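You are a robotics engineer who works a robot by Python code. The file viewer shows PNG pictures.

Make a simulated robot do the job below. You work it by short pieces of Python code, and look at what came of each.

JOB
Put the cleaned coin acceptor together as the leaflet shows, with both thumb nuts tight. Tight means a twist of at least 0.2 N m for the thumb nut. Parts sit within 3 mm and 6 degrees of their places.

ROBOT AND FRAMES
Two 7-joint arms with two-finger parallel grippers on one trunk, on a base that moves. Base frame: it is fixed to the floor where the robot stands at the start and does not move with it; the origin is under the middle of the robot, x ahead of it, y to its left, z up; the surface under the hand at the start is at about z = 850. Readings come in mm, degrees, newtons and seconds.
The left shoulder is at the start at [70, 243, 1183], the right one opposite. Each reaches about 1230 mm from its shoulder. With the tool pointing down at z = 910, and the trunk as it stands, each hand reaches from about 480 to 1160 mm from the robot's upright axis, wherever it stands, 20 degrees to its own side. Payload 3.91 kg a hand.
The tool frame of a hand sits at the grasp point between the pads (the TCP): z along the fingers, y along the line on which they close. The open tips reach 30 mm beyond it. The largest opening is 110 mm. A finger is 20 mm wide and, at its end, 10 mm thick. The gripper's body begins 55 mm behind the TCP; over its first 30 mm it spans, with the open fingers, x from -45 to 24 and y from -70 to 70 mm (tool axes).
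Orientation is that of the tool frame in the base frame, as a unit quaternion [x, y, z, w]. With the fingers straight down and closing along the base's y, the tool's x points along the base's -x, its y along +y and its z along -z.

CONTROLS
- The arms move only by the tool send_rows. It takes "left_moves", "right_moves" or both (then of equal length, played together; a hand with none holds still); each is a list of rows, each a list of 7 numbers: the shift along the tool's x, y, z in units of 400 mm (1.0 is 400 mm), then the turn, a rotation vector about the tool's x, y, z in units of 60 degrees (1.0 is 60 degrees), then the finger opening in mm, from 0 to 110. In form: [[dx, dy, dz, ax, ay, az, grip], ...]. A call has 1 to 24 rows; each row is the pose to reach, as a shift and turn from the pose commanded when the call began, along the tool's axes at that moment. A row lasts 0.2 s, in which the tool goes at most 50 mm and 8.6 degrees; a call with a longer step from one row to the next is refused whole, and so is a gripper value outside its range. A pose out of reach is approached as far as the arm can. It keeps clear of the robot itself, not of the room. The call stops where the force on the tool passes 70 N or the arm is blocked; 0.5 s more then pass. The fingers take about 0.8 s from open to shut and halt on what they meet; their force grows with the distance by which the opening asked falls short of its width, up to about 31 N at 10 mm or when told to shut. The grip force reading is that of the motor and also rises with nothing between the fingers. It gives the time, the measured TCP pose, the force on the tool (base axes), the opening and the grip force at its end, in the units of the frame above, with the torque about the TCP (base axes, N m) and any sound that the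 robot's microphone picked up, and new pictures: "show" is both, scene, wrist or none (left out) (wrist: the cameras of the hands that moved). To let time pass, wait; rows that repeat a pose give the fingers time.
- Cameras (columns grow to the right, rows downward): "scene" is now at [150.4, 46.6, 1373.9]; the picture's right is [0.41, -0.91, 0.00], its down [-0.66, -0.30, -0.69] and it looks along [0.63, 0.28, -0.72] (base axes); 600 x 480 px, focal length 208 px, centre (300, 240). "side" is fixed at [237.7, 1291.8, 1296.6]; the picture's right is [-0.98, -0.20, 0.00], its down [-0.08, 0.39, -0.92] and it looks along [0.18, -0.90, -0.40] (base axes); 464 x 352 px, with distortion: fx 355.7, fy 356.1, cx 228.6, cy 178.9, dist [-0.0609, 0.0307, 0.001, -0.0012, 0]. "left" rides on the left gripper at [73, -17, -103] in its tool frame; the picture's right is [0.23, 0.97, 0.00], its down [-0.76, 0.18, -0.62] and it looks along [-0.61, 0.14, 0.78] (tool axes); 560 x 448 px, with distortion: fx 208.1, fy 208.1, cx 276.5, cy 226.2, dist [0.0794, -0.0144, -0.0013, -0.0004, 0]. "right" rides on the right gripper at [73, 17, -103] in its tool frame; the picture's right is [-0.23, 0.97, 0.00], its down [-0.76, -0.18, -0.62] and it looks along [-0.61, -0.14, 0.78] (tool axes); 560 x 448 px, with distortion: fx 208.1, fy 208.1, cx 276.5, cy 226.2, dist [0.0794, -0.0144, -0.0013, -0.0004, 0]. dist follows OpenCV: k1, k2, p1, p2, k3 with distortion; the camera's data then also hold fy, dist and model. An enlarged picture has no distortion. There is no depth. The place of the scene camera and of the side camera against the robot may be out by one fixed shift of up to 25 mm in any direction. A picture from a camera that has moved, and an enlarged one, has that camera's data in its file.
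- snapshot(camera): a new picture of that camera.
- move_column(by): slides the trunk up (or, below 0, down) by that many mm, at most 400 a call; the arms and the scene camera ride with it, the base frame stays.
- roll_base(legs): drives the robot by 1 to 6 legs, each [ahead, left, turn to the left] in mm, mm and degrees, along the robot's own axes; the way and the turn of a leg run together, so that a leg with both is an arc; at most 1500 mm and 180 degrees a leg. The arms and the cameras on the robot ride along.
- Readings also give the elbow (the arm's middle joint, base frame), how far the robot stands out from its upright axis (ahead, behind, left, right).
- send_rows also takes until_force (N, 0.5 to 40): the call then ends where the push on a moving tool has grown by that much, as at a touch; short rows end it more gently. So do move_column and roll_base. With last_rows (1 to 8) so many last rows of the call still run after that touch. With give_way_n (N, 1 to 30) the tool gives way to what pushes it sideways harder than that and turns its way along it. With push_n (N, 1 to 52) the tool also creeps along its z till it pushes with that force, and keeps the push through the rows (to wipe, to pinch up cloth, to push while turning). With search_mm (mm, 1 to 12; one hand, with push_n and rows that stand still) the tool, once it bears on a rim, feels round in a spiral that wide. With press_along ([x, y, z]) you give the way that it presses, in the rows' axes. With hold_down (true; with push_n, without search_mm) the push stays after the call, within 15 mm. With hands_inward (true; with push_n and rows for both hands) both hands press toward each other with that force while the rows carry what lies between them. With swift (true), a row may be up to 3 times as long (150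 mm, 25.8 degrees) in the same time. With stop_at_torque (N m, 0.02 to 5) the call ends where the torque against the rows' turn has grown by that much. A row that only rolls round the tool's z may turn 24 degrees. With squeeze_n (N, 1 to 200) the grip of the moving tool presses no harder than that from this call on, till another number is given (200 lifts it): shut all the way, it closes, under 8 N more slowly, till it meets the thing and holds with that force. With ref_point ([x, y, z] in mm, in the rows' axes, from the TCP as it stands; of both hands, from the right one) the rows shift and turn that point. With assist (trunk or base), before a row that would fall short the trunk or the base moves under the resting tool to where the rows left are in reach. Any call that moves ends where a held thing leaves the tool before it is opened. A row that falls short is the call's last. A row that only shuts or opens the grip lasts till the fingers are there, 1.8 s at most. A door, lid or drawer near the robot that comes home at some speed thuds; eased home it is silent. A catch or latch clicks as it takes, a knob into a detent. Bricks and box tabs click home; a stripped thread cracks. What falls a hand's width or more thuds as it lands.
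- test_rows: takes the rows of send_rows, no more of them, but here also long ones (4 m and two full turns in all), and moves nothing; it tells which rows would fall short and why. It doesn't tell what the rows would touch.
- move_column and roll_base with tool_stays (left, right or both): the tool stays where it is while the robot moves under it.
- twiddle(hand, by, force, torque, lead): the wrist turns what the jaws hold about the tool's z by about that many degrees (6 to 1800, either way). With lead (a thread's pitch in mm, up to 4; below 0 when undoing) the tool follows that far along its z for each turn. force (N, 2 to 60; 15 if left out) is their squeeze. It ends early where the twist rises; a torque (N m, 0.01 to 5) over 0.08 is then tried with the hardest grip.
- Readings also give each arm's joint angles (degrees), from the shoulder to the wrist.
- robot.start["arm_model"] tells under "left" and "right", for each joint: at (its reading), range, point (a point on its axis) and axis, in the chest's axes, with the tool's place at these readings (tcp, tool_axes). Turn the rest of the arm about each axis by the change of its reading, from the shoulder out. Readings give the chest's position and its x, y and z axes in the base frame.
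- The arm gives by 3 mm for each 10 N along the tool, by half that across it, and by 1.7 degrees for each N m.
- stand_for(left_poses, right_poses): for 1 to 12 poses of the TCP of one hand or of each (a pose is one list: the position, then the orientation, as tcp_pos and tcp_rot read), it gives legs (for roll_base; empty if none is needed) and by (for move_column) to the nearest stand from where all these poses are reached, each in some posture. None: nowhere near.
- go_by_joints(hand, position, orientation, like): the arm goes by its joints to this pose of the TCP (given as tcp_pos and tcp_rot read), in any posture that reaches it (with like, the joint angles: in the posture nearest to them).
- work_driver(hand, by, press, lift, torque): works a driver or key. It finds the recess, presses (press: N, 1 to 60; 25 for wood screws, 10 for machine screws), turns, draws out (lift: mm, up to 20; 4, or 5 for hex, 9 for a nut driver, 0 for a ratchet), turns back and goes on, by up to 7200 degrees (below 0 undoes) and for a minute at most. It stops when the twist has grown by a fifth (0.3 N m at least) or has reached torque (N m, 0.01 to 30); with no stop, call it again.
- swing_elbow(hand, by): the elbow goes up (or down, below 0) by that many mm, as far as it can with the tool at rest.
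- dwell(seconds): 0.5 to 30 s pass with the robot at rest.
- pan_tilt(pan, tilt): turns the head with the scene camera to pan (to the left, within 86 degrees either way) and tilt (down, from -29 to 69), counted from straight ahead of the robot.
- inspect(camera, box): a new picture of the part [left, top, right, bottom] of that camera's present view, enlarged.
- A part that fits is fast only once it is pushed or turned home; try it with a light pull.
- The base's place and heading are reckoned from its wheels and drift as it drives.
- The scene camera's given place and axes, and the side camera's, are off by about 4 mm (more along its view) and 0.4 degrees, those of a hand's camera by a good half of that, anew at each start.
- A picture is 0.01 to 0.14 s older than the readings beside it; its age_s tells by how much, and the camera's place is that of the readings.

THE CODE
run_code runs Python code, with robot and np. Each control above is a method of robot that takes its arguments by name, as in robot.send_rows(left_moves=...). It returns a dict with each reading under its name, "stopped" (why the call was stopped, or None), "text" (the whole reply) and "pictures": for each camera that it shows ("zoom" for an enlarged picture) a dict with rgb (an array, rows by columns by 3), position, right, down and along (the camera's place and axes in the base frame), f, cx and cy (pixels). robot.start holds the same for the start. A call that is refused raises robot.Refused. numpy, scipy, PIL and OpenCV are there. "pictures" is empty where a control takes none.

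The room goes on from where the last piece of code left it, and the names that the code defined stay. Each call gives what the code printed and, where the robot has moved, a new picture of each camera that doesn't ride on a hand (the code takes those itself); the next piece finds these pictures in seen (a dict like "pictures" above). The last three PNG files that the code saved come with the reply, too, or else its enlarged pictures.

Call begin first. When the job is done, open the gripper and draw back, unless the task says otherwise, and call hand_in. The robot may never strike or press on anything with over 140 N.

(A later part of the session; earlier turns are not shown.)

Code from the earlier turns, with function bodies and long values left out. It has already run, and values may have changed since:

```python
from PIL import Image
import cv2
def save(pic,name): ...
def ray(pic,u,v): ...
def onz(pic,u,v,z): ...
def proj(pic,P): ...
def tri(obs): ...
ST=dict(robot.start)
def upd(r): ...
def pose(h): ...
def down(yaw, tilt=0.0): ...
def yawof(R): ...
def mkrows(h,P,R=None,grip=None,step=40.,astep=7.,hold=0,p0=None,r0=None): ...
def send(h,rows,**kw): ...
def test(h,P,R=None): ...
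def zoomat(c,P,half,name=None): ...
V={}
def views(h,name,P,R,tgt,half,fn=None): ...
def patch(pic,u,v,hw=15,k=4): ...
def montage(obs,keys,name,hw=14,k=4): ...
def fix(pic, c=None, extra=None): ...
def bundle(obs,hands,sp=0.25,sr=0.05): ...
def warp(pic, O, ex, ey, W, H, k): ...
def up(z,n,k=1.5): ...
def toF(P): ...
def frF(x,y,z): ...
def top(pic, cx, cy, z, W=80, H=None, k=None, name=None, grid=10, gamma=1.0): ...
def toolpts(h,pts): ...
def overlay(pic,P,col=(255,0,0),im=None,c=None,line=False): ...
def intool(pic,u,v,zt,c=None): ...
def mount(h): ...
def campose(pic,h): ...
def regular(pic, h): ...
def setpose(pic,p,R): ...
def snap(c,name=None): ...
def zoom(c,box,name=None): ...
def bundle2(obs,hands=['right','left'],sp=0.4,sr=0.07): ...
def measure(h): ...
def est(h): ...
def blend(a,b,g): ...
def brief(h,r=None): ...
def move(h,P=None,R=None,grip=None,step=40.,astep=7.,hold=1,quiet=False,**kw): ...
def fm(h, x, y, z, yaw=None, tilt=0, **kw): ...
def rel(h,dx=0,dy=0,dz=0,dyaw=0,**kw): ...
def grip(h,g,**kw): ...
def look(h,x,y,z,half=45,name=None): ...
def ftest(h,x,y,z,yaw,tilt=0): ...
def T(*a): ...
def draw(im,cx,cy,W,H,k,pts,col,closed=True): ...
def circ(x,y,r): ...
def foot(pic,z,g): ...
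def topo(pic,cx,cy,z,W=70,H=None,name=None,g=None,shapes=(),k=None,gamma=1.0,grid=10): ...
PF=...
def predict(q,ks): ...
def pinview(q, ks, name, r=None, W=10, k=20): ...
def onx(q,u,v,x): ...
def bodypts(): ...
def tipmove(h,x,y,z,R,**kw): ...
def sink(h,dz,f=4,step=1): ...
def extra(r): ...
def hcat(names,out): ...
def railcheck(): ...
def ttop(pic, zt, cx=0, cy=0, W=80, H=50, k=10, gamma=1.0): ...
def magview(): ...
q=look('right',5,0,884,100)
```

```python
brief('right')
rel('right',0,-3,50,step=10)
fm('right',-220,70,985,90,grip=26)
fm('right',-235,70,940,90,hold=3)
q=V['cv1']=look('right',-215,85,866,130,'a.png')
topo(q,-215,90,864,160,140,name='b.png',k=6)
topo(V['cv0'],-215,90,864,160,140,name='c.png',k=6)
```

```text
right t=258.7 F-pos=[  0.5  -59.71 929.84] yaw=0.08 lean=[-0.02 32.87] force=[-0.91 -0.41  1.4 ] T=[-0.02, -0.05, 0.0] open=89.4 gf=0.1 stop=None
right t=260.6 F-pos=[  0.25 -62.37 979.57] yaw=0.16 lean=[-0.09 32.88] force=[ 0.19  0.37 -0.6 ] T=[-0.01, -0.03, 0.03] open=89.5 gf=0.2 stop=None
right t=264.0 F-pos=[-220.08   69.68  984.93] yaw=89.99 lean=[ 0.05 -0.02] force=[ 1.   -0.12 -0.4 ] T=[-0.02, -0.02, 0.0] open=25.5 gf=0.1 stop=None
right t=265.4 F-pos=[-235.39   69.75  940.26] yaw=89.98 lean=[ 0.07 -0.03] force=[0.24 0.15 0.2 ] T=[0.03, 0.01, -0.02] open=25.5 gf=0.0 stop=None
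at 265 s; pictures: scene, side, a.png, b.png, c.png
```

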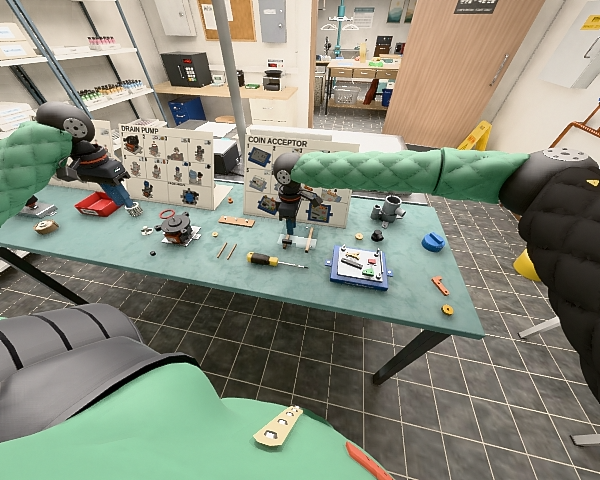

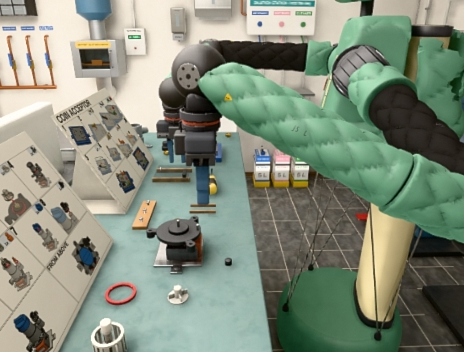

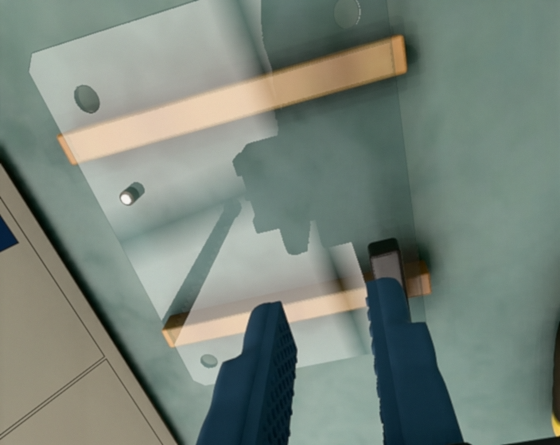

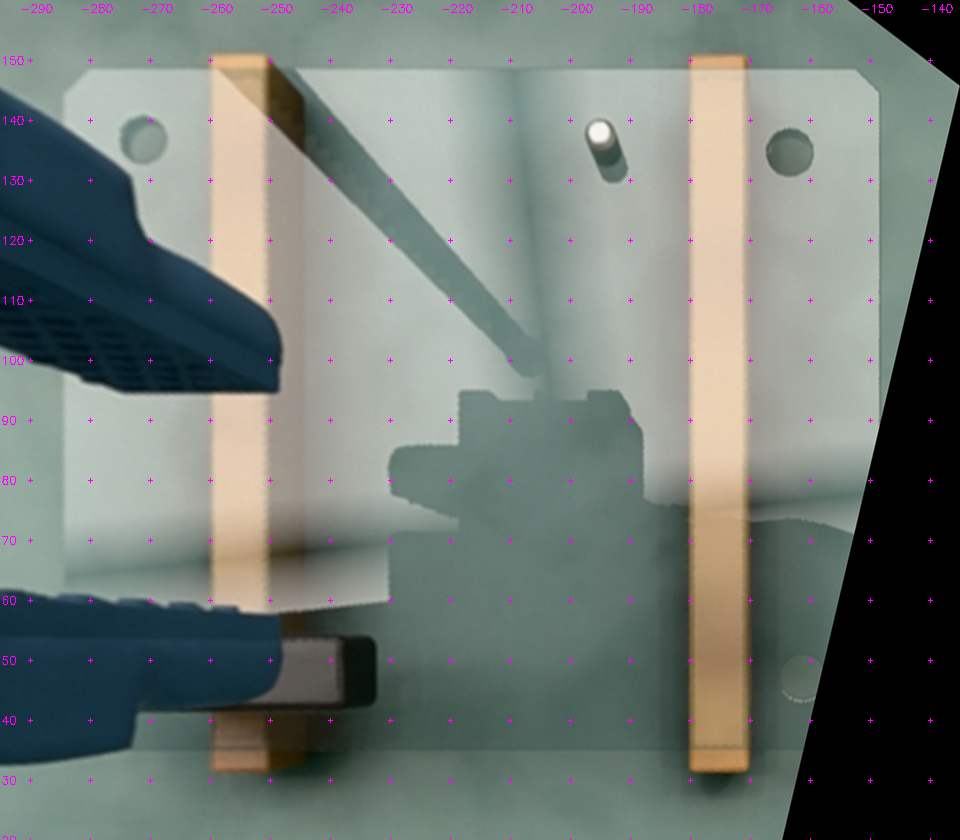

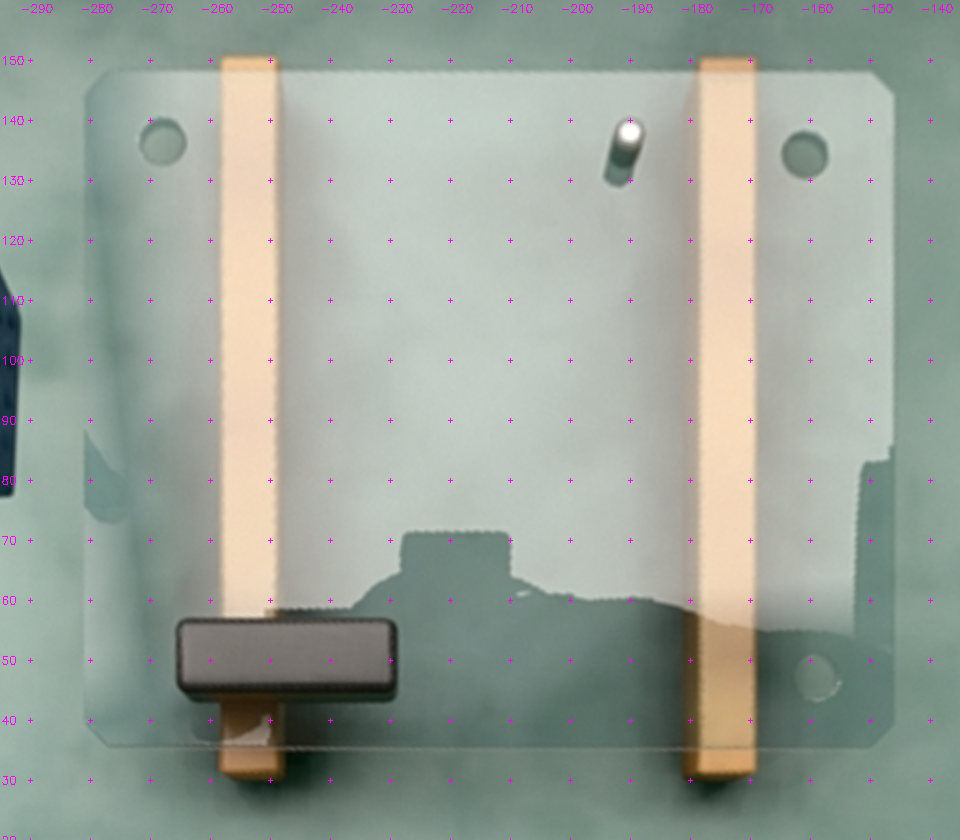

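```python
def T2(*a):
    # points picked in views from above: (view, x, y, z of that view's plane)
    P,e=tri([(fix(V[n]),*proj(fix(V[n]),frF(x,y,z))[0]) for n,x,y,z in a]); return toF(P),e
print('A',T2(('cv1',-271.2,136.8,864),('cv0',-268,136.3,864)))
print('P',T2(('cv1',-163.4,134.7,864),('cv0',-161,134.2,864)))
print('pin',T2(('cv1',-195.2,138,864),('cv0',-190,138.2,864)))
print('handle',T2(('cv1',-238,42.3,864),('cv0',-229,45,864)))
fm('right',-241,49,940,90,quiet=True)
fm('right',-241,49,917,90,step=10,hold=3)
q=V['cv2']=look('right',-245,49,875,55,'a.png')
topo(q,-243,49,878,60,name='b.png',g=26)
```

```text
A (array([-267.04,  133.28,  870.42]), [0.41, 0.41])
P (array([-163.21,  130.65,  871.62]), [0.46, 0.46])
pin (array([-192.37,  130.72,  878.28]), [0.32, 0.32])
handle (array([-229.36,   42.67,  883.03]), [0.77, 0.77])
right t=267.4 F-pos=[-240.8    48.99  917.25] yaw=89.96 lean=[-0.15  0.13] force=[-0.04 -0.2  -0.3 ] T=[0.01, -0.01, 0.03] open=25.5 gf=0.0 stop=None
at 267 s; pictures: scene, side, a.png, b.png
```

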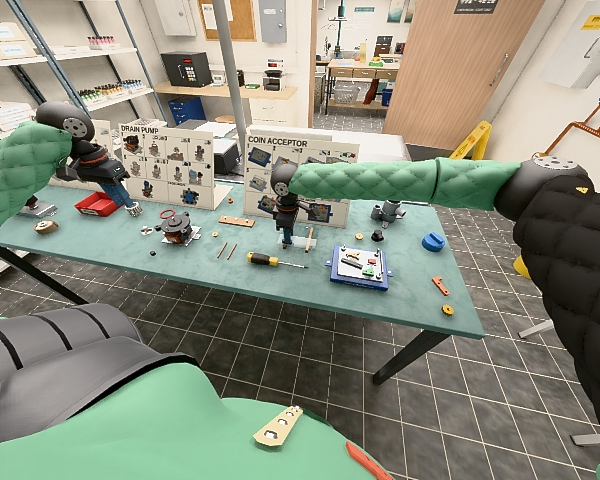

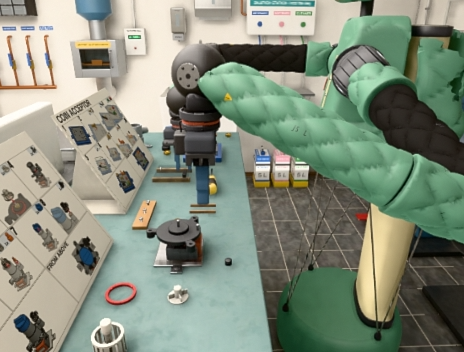

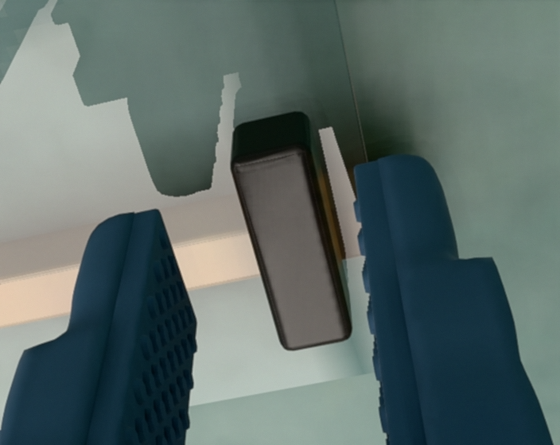

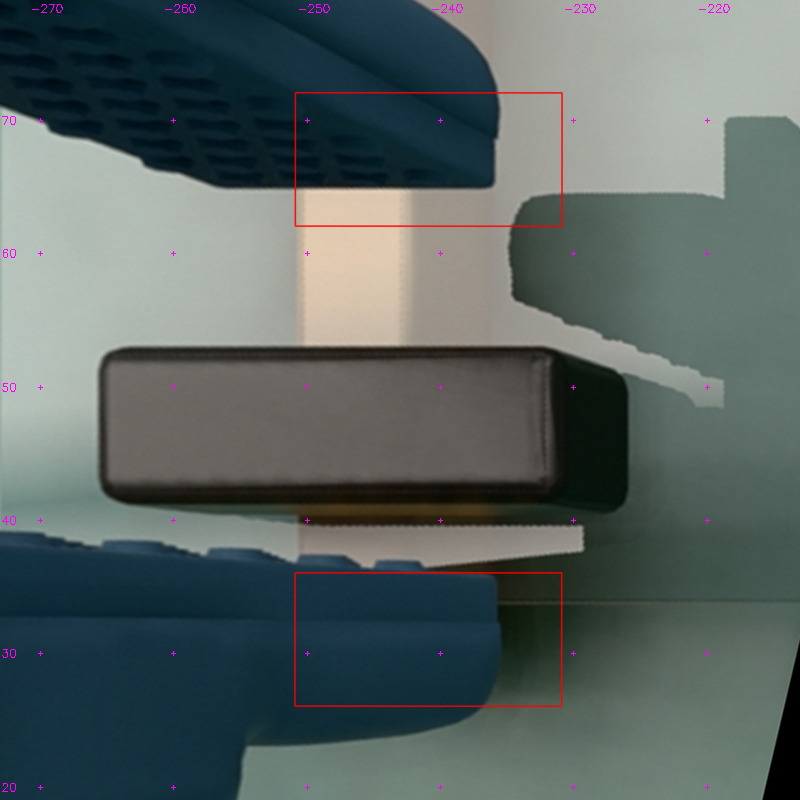

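```python
fm('right',-241,47,908,90,grip=22,step=5,hold=2)
sink('right',14,f=2.5,step=1)
q=look('right',-245,49,875,55,'a.png')
```

```text
right t=268.3 F-pos=[-240.76   46.74  908.32] yaw=89.99 lean=[-0.1   0.12] force=[ 0.04 -0.73 -0.7 ] T=[-0.02, 0.02, -0.01] open=21.7 gf=0.0 stop=None
  !! ['stopped in row 12 (right hand): the force on the tool changed by as much as was asked']
right t=271.8 F-pos=[-241.8    47.55  897.49] yaw=89.97 lean=[-0.36  0.19] force=[-0.42 -0.52  0.7 ] T=[-0.06, 0.03, 0.02] open=21.8 gf=0.3 stop=None
at 272 s; pictures: scene, side, a.png
```

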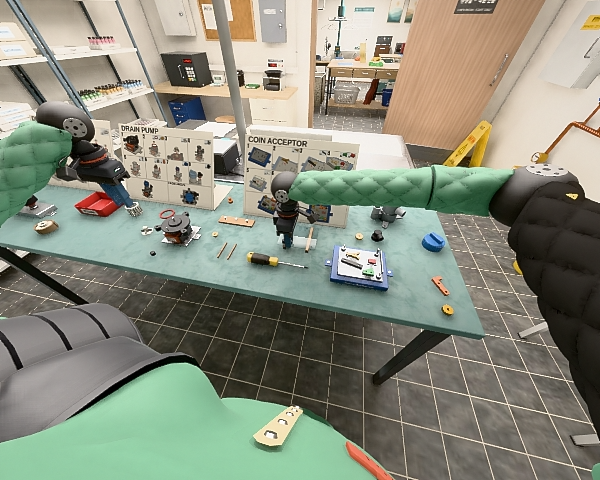

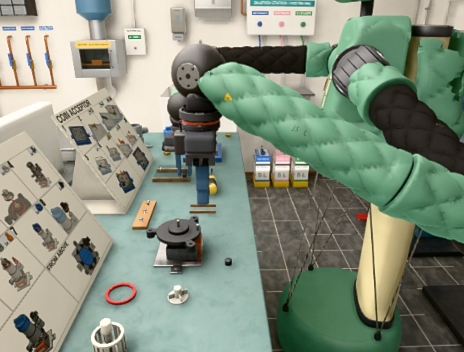

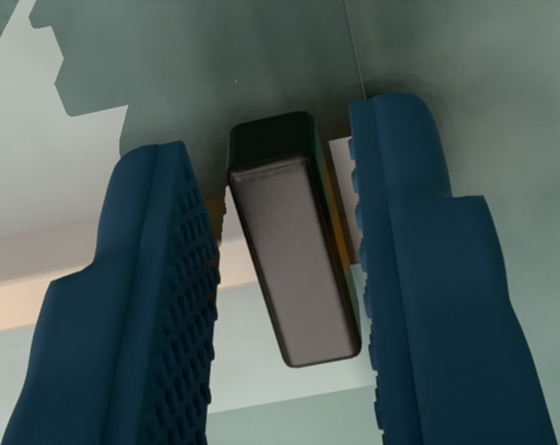

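```python
p,R=est('right'); f=toF(p)
fm('right',f[0],f[1]-0.3,898.7,90,hold=2)
grip('right',0)
def coverview(): 
    q=zoom('right',[60,0,360,240]); setpose(q,*est('right')); return q
qa=V['cv3']=coverview(); save(qa,'a.png')
rel('right',0,0,12,step=3,hold=2)
upd(robot.dwell(seconds=3)); brief('right')
qb=V['cv4']=coverview(); save(qb,'b.png')
```

```text
right t=272.4 F-pos=[-241.74   47.19  898.63] yaw=89.96 lean=[ 0.12 -0.08] force=[ 0.48 -0.62  0.  ] T=[-0.01, -0.01, 0.01] open=21.7 gf=0.1 stop=None
right t=273.4 F-pos=[-241.74   47.19  898.63] yaw=89.96 lean=[ 0.12 -0.08] force=[-0.52  0.42  0.2 ] T=[0.03, 0.03, 0.02] open=10.9 gf=31.2 stop=None
right t=274.7 F-pos=[-241.27   47.07  910.69] yaw=89.95 lean=[ 0.2  -0.22] force=[ 0.25 -0.26  0.1 ] T=[-0.01, 0.07, -0.01] open=10.9 gf=30.9 stop=None
right t=277.7 F-pos=[-241.27   47.07  910.69] yaw=89.95 lean=[ 0.2  -0.22] force=[-0.1   0.02 -0.4 ] T=[0.01, 0.02, -0.01] open=10.9 gf=30.8 stop=None
at 278 s; pictures: scene, side, a.png, b.png
```

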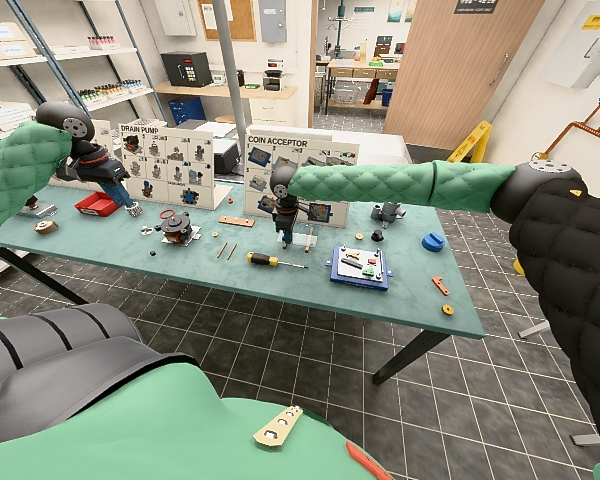

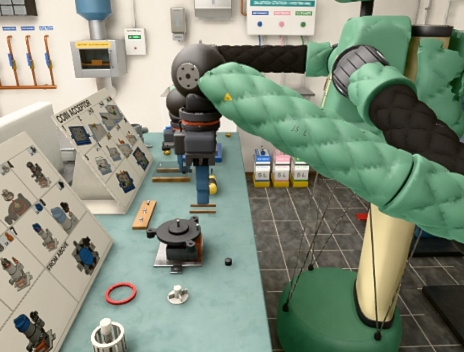

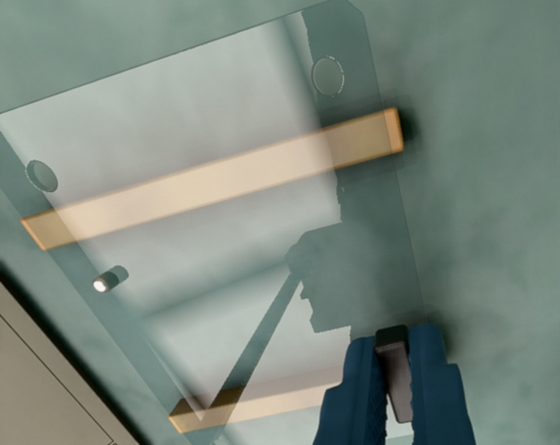

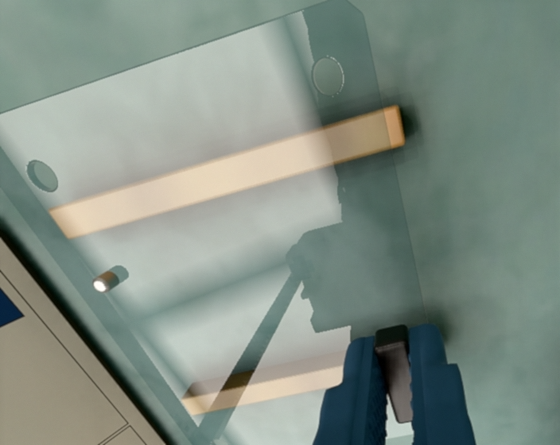

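```python
p,R=est('right')
def tlook(h,pt,half):
    p,R=est(h); q=zoomat(h,p+R.apply(pt),half); return setpose(q,p,R)
ims=[]
for nm,(x,y) in dict(B=(81,2),P=(79,-84),A=(-27,-86)).items():
    q=tlook('right',[x,y,31.3],35); ims.append(ttop(q,31.3,x,y,24,24,k=16))
Image.fromarray(np.hstack(ims)).save('a.png')
```

```text
at 278 s; pictures: a.png
```

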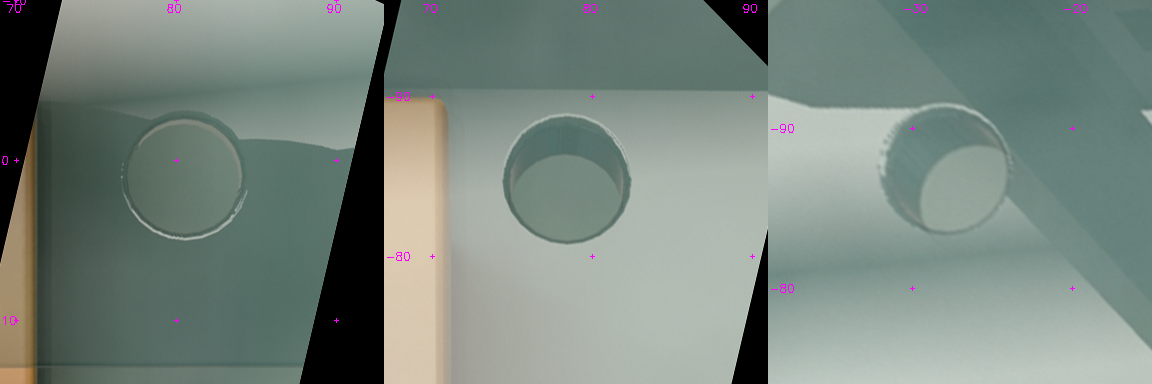

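```python
fm('right',-241,35,975,90,step=15,quiet=True)
fm('right',-26.3,-43.1,975,90.1,step=20,hold=2,quiet=True)
fm('right',-26.3,-43.1,947,90.1,step=6,hold=3,until_force=3)
HT=dict(B=(80.5,0.95),P=(78.4,-84.85),A=(-27.9,-87.5))
def covercheck(name='a.png'):
    p,R=est('right'); rows=[[],[]]
    for nm,(x,y) in HT.items():
        hp=toF(p+R.apply([x,y,31.3])); X,Y,Z=PF[nm]
        q=look('right',X,Y,Z,35)
        rows[0].append(topo(q,X,Y,Z,22,k=16,shapes=[circ(hp[0],hp[1],3.6),circ(hp[0],hp[1],0.2)],grid=5))
        rows[1].append(topo(q,X,Y,hp[2],22,k=16,shapes=[circ(hp[0],hp[1],4)],grid=5))
    Image.fromarray(np.vstack([np.hstack(r) for r in rows])).save(name)
covercheck()
snap('right','b.png')
```

```text
right t=284.3 F-pos=[-26.1  -43.23 947.14] yaw=90.20 lean=[0.06 0.06] force=[0.  0.  0.2] T=[0.01, 0.02, -0.01] open=10.9 gf=30.6 stop=None
at 284 s; pictures: scene, side, a.png, b.png
```

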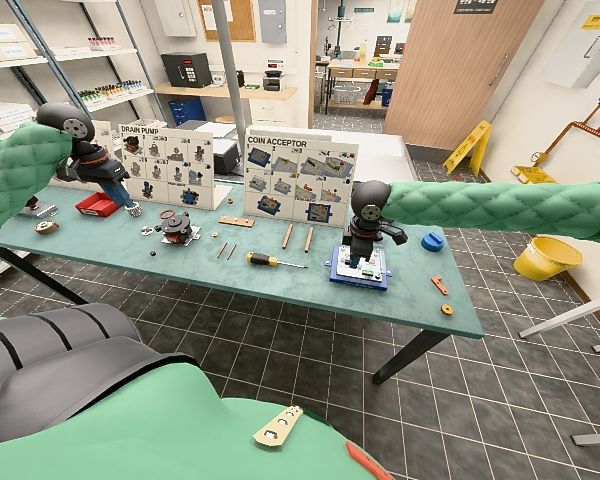

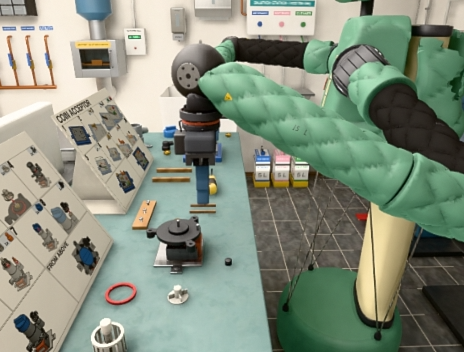

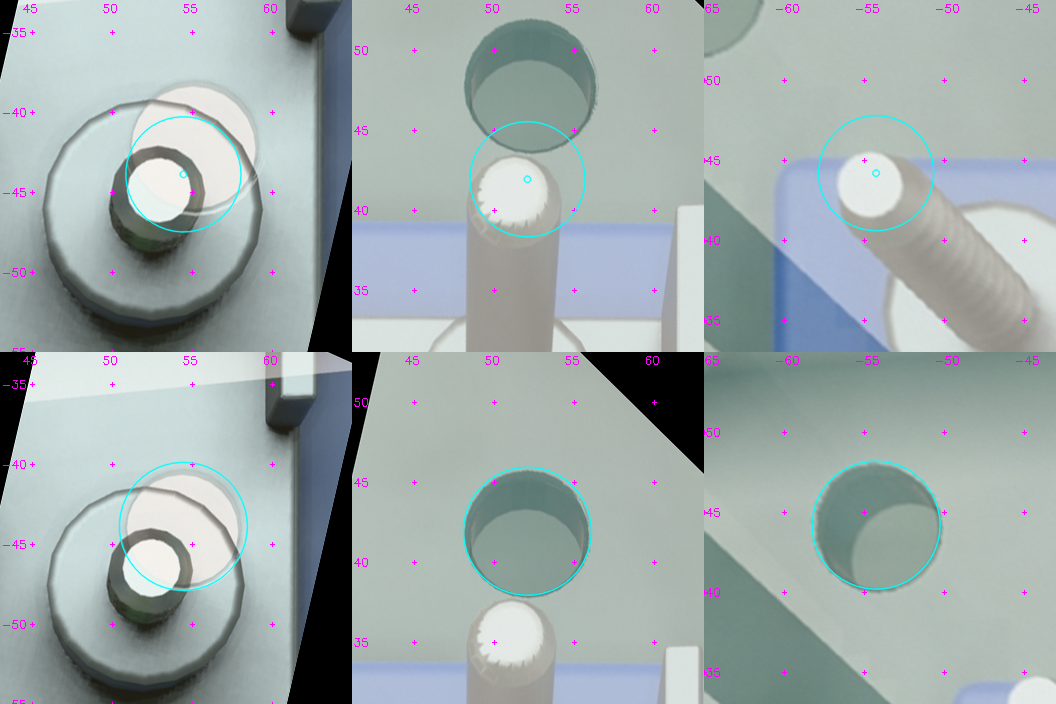

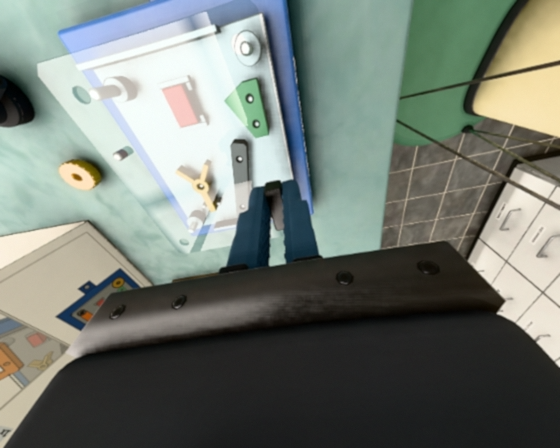

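```python
rel('right',-1.15,-0.6,0,-0.25,hold=2)
sink('right',13,f=3,step=0.8)
covercheck()
```

```text
right t=285.0 F-pos=[-26.74 -43.63 947.24] yaw=89.94 lean=[0.09 0.03] force=[ 0.48  1.22 -0.4 ] T=[0.02, 0.04, 0.01] open=10.9 gf=30.8 stop=None
right t=289.4 F-pos=[-27.37 -43.52 934.36] yaw=89.89 lean=[0.04 0.11] force=[1.28 0.22 0.  ] T=[-0.08, -0.01, -0.08] open=10.9 gf=30.9 stop=None
at 289 s; pictures: scene, side, a.png
```

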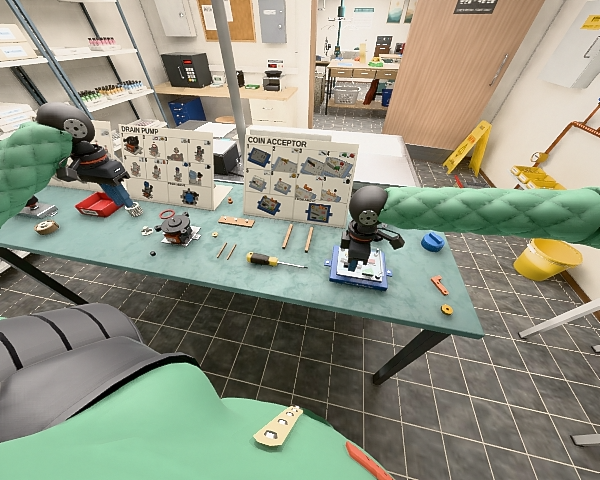

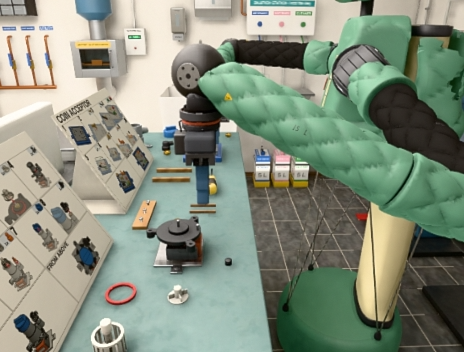

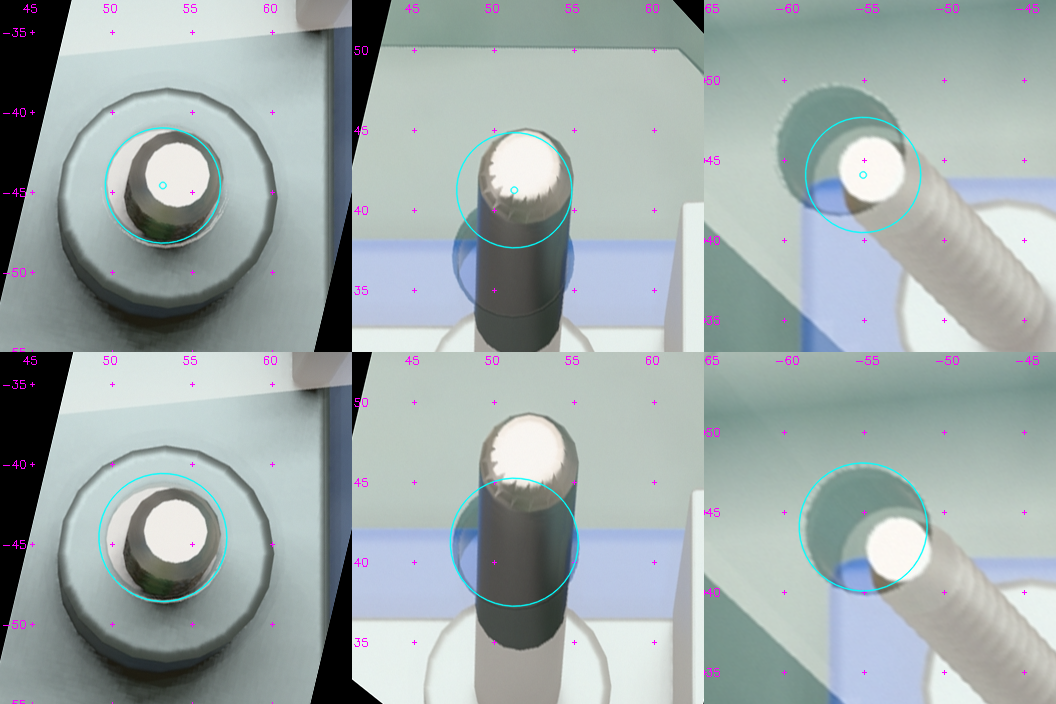

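```python
rel('right',0.6,0.35,0,hold=2)
sink('right',13,f=4,step=0.7)
covercheck()
```

```text
right t=290.1 F-pos=[-26.87 -43.23 934.35] yaw=89.90 lean=[-0.03  0.08] force=[-0.82 -0.02  0.4 ] T=[0.02, 0.04, -0.01] open=10.9 gf=30.1 stop=None
  !! ['stopped in row 18 (right hand): the force on the tool changed by as much as was asked']
right t=294.8 F-pos=[-27.19 -44.51 923.23] yaw=89.86 lean=[ 0.36 -0.09] force=[ 0.29 -0.07  0.2 ] T=[-0.05, -0.07, 0.03] open=10.9 gf=31.1 stop=None
at 295 s; pictures: scene, side, a.png
```

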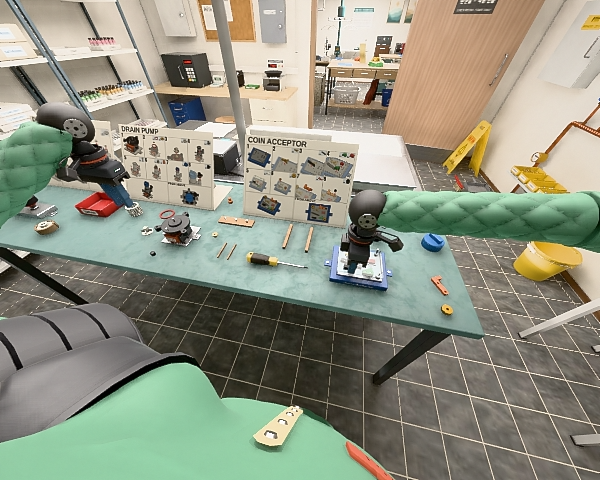

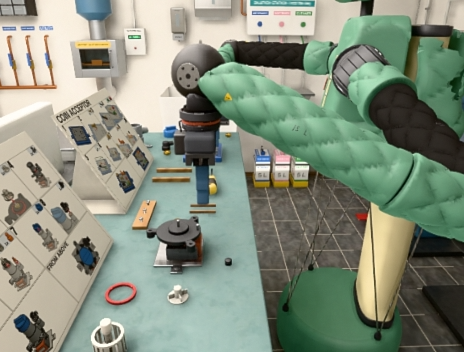

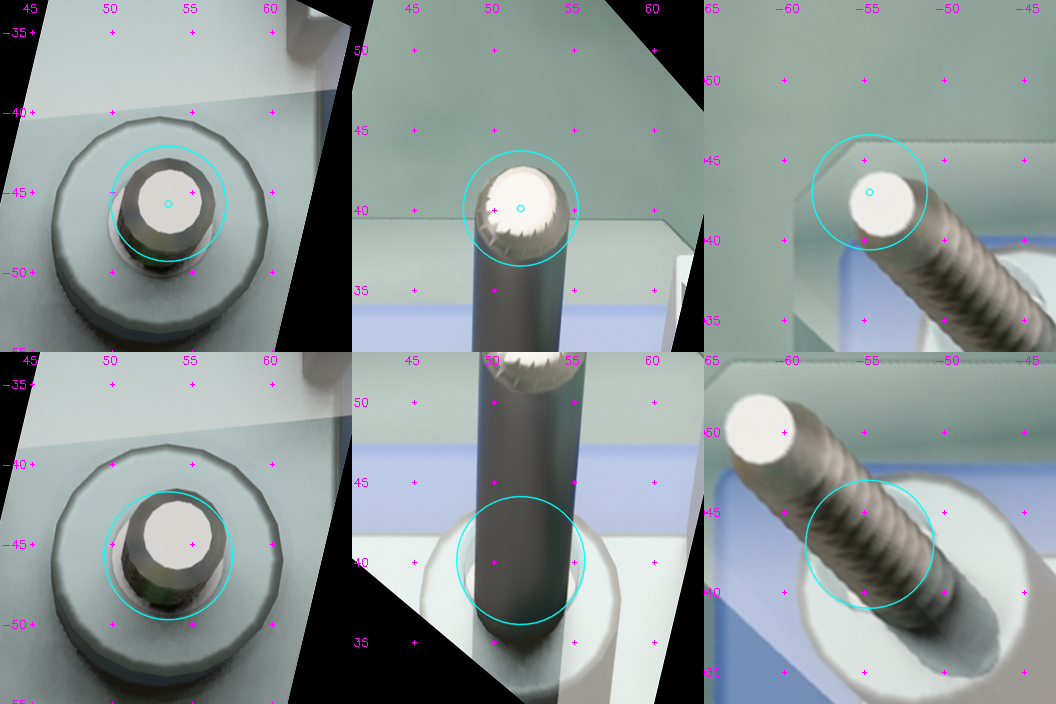

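```python
grip('right',20)
rel('right',0,0,25,step=5,quiet=True)
fm('right',0,-80,975,0,30,grip=100,quiet=True,hold=3)
q=look('right',5,0,888,90); up(q,'a.png',2)
zoomat('side',frF(0,0,885),30,'b.png')
zoomat('scene',frF(0,0,885),40,'c.png')
```

```text
right t=295.5 F-pos=[-27.19 -44.51 923.23] yaw=89.86 lean=[ 0.36 -0.09] force=[-0.5   0.52 -0.6 ] T=[0.03, -0.02, 0.01] open=20.0 gf=0.0 stop=None
at 301 s; pictures: scene, side, a.png, b.png, c.png
```

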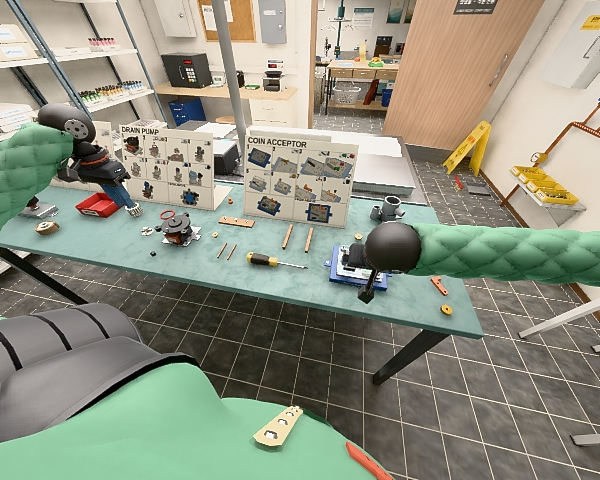

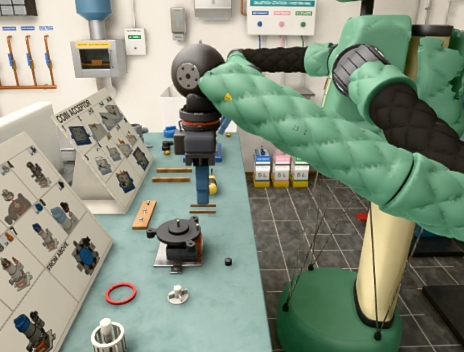

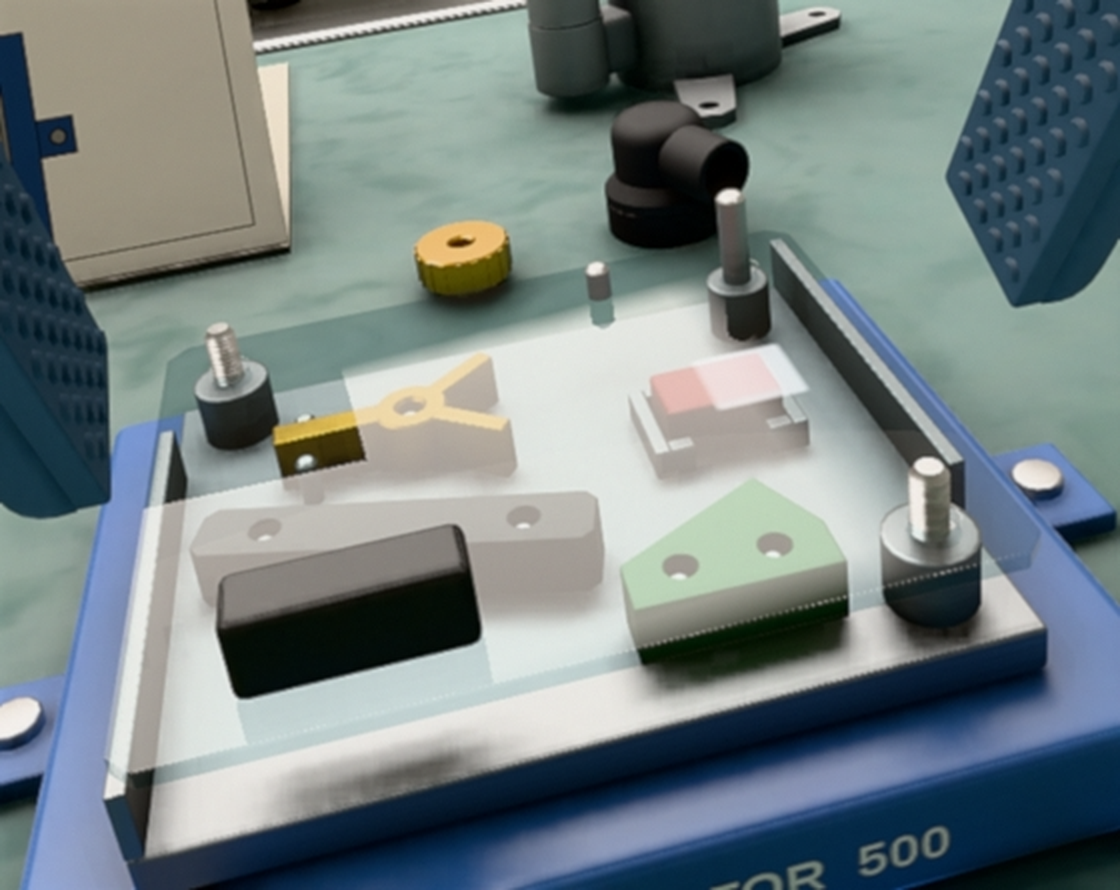

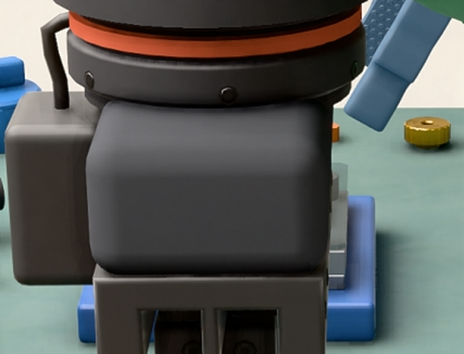

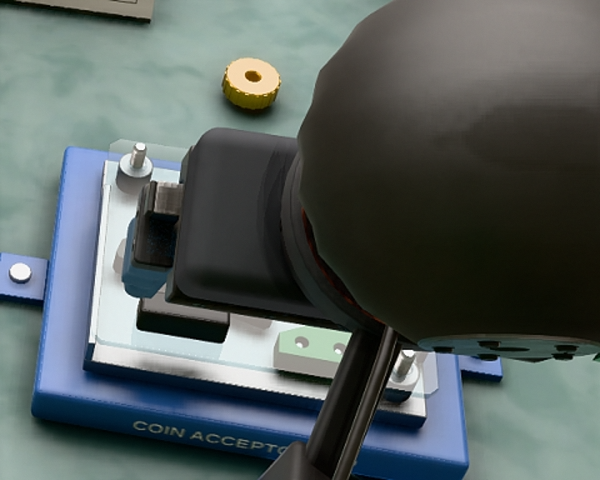

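```python
fm('right',0,20,1000,0,0,grip=36,quiet=True)
fm('right',2,139,960,0,quiet=True)
fm('right',2,139,915,0,step=10,hold=3,until_force=4)
q=V['n1']=look('right',8,141,858,70,'a.png')
topo(q,10,141,860,80,name='b.png',g=36)
```

```text
right t=306.3 F-pos=[  1.97 139.09 915.35] yaw=0.04 lean=[-0.07 -0.02] force=[-0.01  0.41  0.  ] T=[0.0, -0.02, -0.01] open=36.3 gf=0.0 stop=None
at 306 s; pictures: scene, side, a.png, b.png
```

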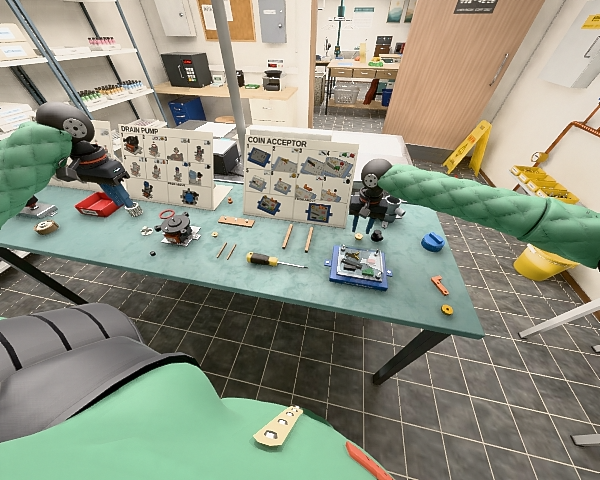

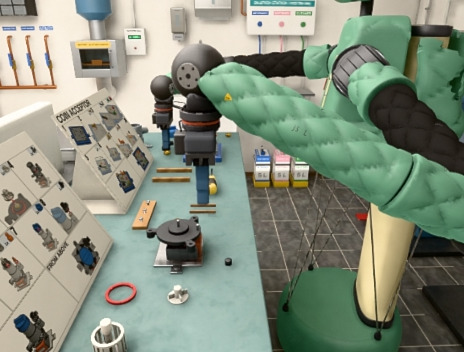

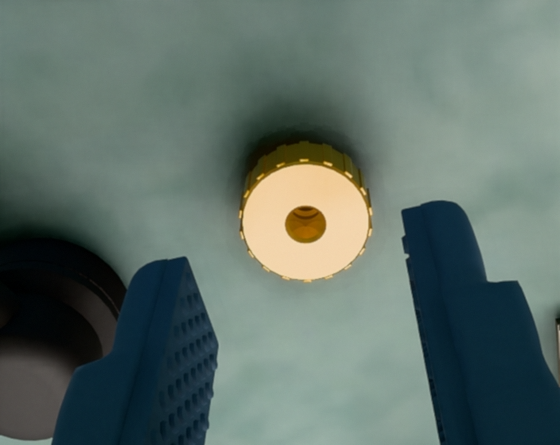

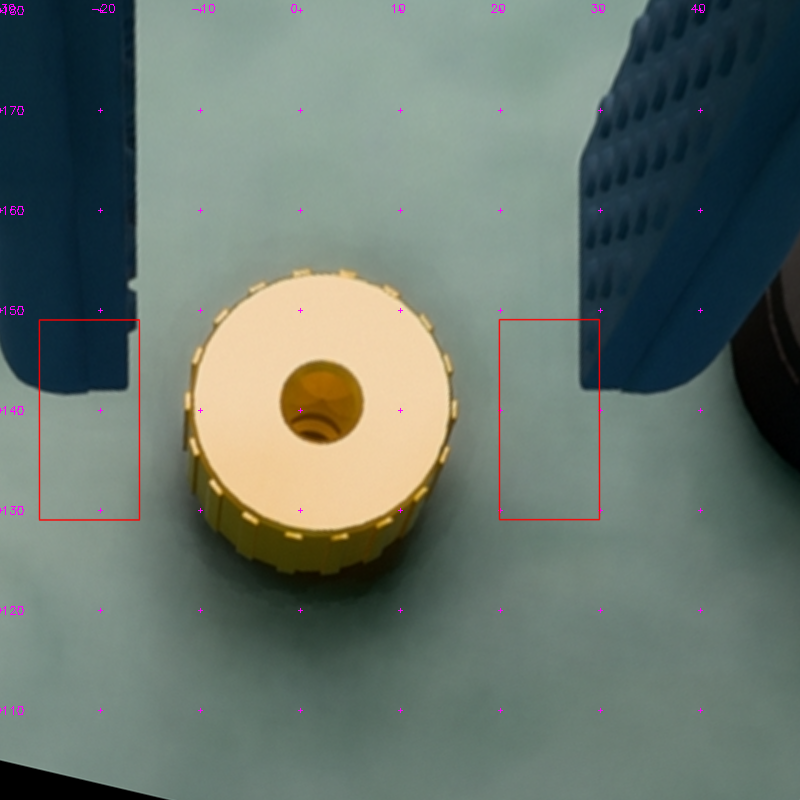

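```python
fm('right',2.1,140.6,895,0,grip=34,step=8,quiet=True)
fm('right',2.1,140.6,882.5,0,step=3,hold=2,until_force=4)
q=tlook('right',[0,0,22],45); a=ttop(q,22.3,W=44,H=40,k=14)
grip('right',0)
rel('right',0,0,10,step=4)
q=tlook('right',[0,0,22],45); b=ttop(q,22.3,W=44,H=40,k=14)
Image.fromarray(np.hstack([a,b])).save('a.png')
upd(robot.dwell(seconds=4)); brief('right')
q=tlook('right',[0,0,22],45); Image.fromarray(ttop(q,22.3,W=44,H=40,k=14)).save('b.png')
```

```text
right t=309.1 F-pos=[  2.15 140.49 882.2 ] yaw=-0.09 lean=[-0.02  0.01] force=[ 0.19  0.37 -0.3 ] T=[-0.01, 0.0, 0.01] open=34.4 gf=0.0 stop=None
right t=309.9 F-pos=[  2.15 140.49 882.2 ] yaw=-0.09 lean=[-0.02  0.01] force=[-1.25  0.38  0.5 ] T=[0.05, 0.02, 0.01] open=23.3 gf=31.1 stop=None
right t=310.9 F-pos=[  2.15 140.64 892.35] yaw=-0.15 lean=[-0.01  0.01] force=[ 0.34  0.13 -1.3 ] T=[0.01, -0.01, 0.02] open=23.3 gf=31.2 stop=None
right t=314.9 F-pos=[  2.15 140.64 892.35] yaw=-0.15 lean=[-0.01  0.01] force=[-0.37  0.19 -0.2 ] T=[-0.01, 0.03, 0.02] open=23.3 gf=30.7 stop=None
at 315 s; pictures: scene, side, a.png, b.png
```

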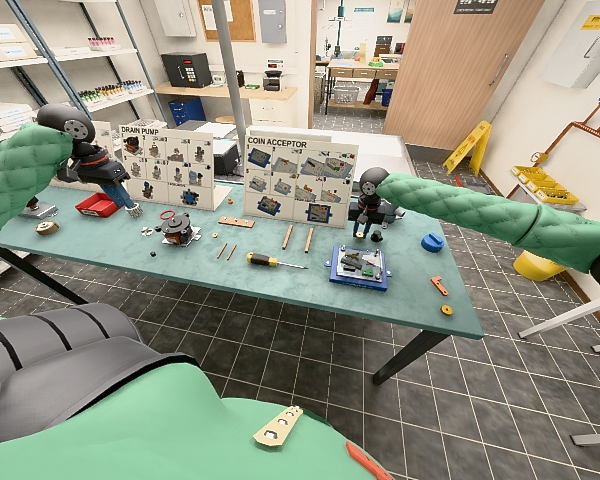

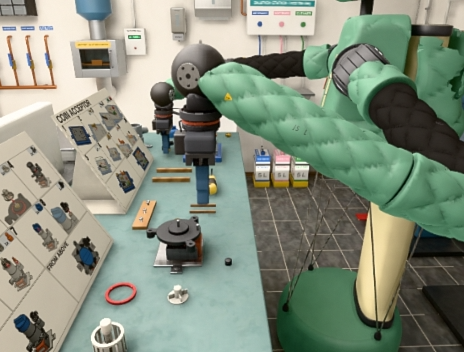

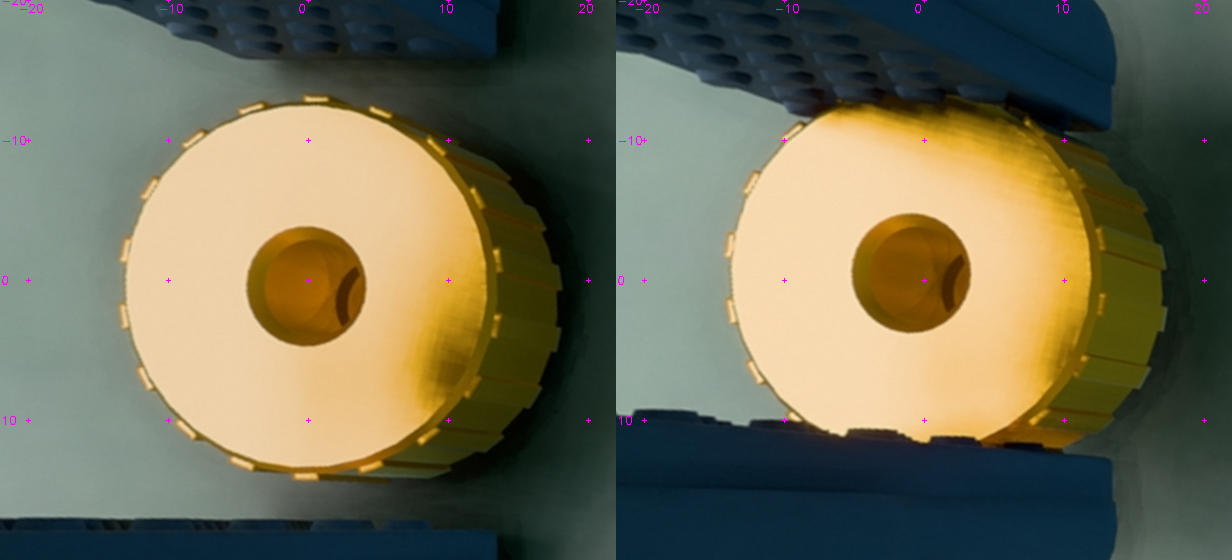

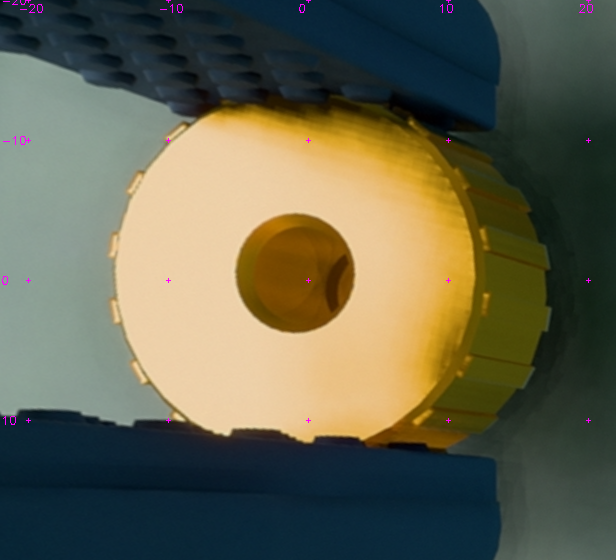

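```python
fm('right',2,130,965,0,step=15,quiet=True)
fm('right',-54,44,970,90,step=20,quiet=True)
fm('right',-54,44,966,190,hold=3)
print(ST['right_joint angles'])
def studview(key,name,nut=(-0.9,-0.55)):
    p,R=est('right'); zt=p[2]-PF[key][2]
    q=tlook('right',[0,0,zt],40)
    im=ttop(q,zt,4,0,40,30,k=20); 
    for r in(2.0,0.15): cv2.polylines(im,[np.round(((circ(*nut,r)-[4-20,-15])*20)*16).astype(np.int32)],True,(255,0,0),1,cv2.LINE_AA,4)
    Image.fromarray(im).save(name); return q
q=studview('A','a.png'); save(q,'b.png')
```

```text
right t=323.2 F-pos=[-54.05  43.75 966.35] yaw=-169.94 lean=[ 0.1  -0.07] force=[ 0.98 -0.22 -0.8 ] T=[0.01, 0.03, -0.02] open=23.3 gf=31.0 stop=None
[88.6, 22.1, -91.5, 112.7, 87.7, -88.6, -112.2]
at 323 s; pictures: scene, side, a.png, b.png
```

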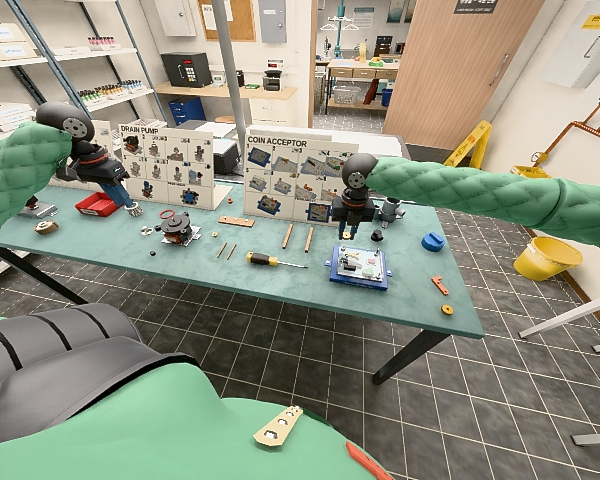

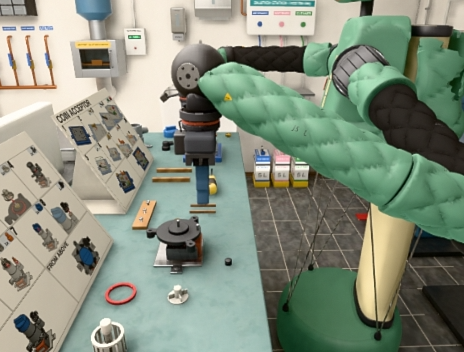

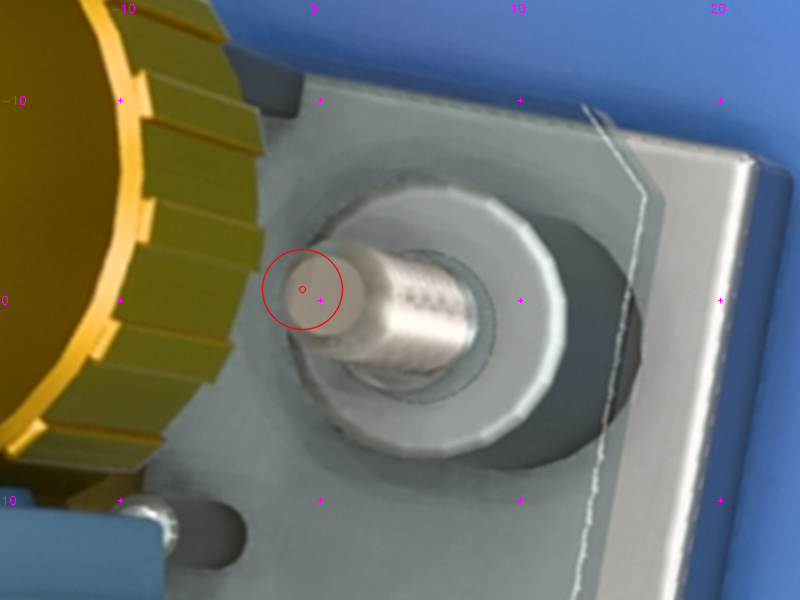

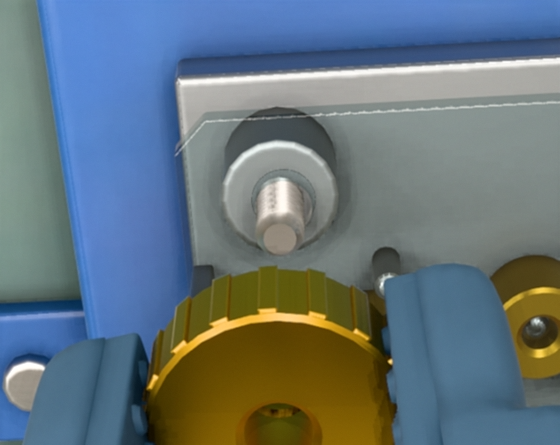

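```python
def trel(h,dx=0,dy=0,dz=0,**kw):
    p,R=est(h); return move(h,p+R.apply([dx,dy,dz]),R,**kw)
trel('right',0.9,0.3,24,step=6,hold=3)
q=look('right',-40,30,890,60,'b.png'); pinview(q,['C','S2','S1'],'a.png')
sink('right',14,f=3,step=0.7)
q=tlook('right',[0,0,22],45); Image.fromarray(ttop(q,22.3,W=44,H=40,k=14)).save('c.png')
```

```text
right t=324.9 F-pos=[-54.21  44.63 942.27] yaw=-169.93 lean=[ 0.16 -0.13] force=[-0.11  0.43  0.3 ] T=[0.02, 0.0, 0.02] open=23.3 gf=30.2 stop=None
  !! ['stopped in row 16 (right hand): the force on the tool changed by as much as was asked']
right t=329.1 F-pos=[-53.5   44.08 933.84] yaw=-169.91 lean=[ 0.21 -0.23] force=[-0.2 -1.8  0.5] T=[0.02, 0.07, -0.02] open=23.3 gf=30.8 stop=None
at 329 s; pictures: scene, side, b.png, a.png, c.png
```

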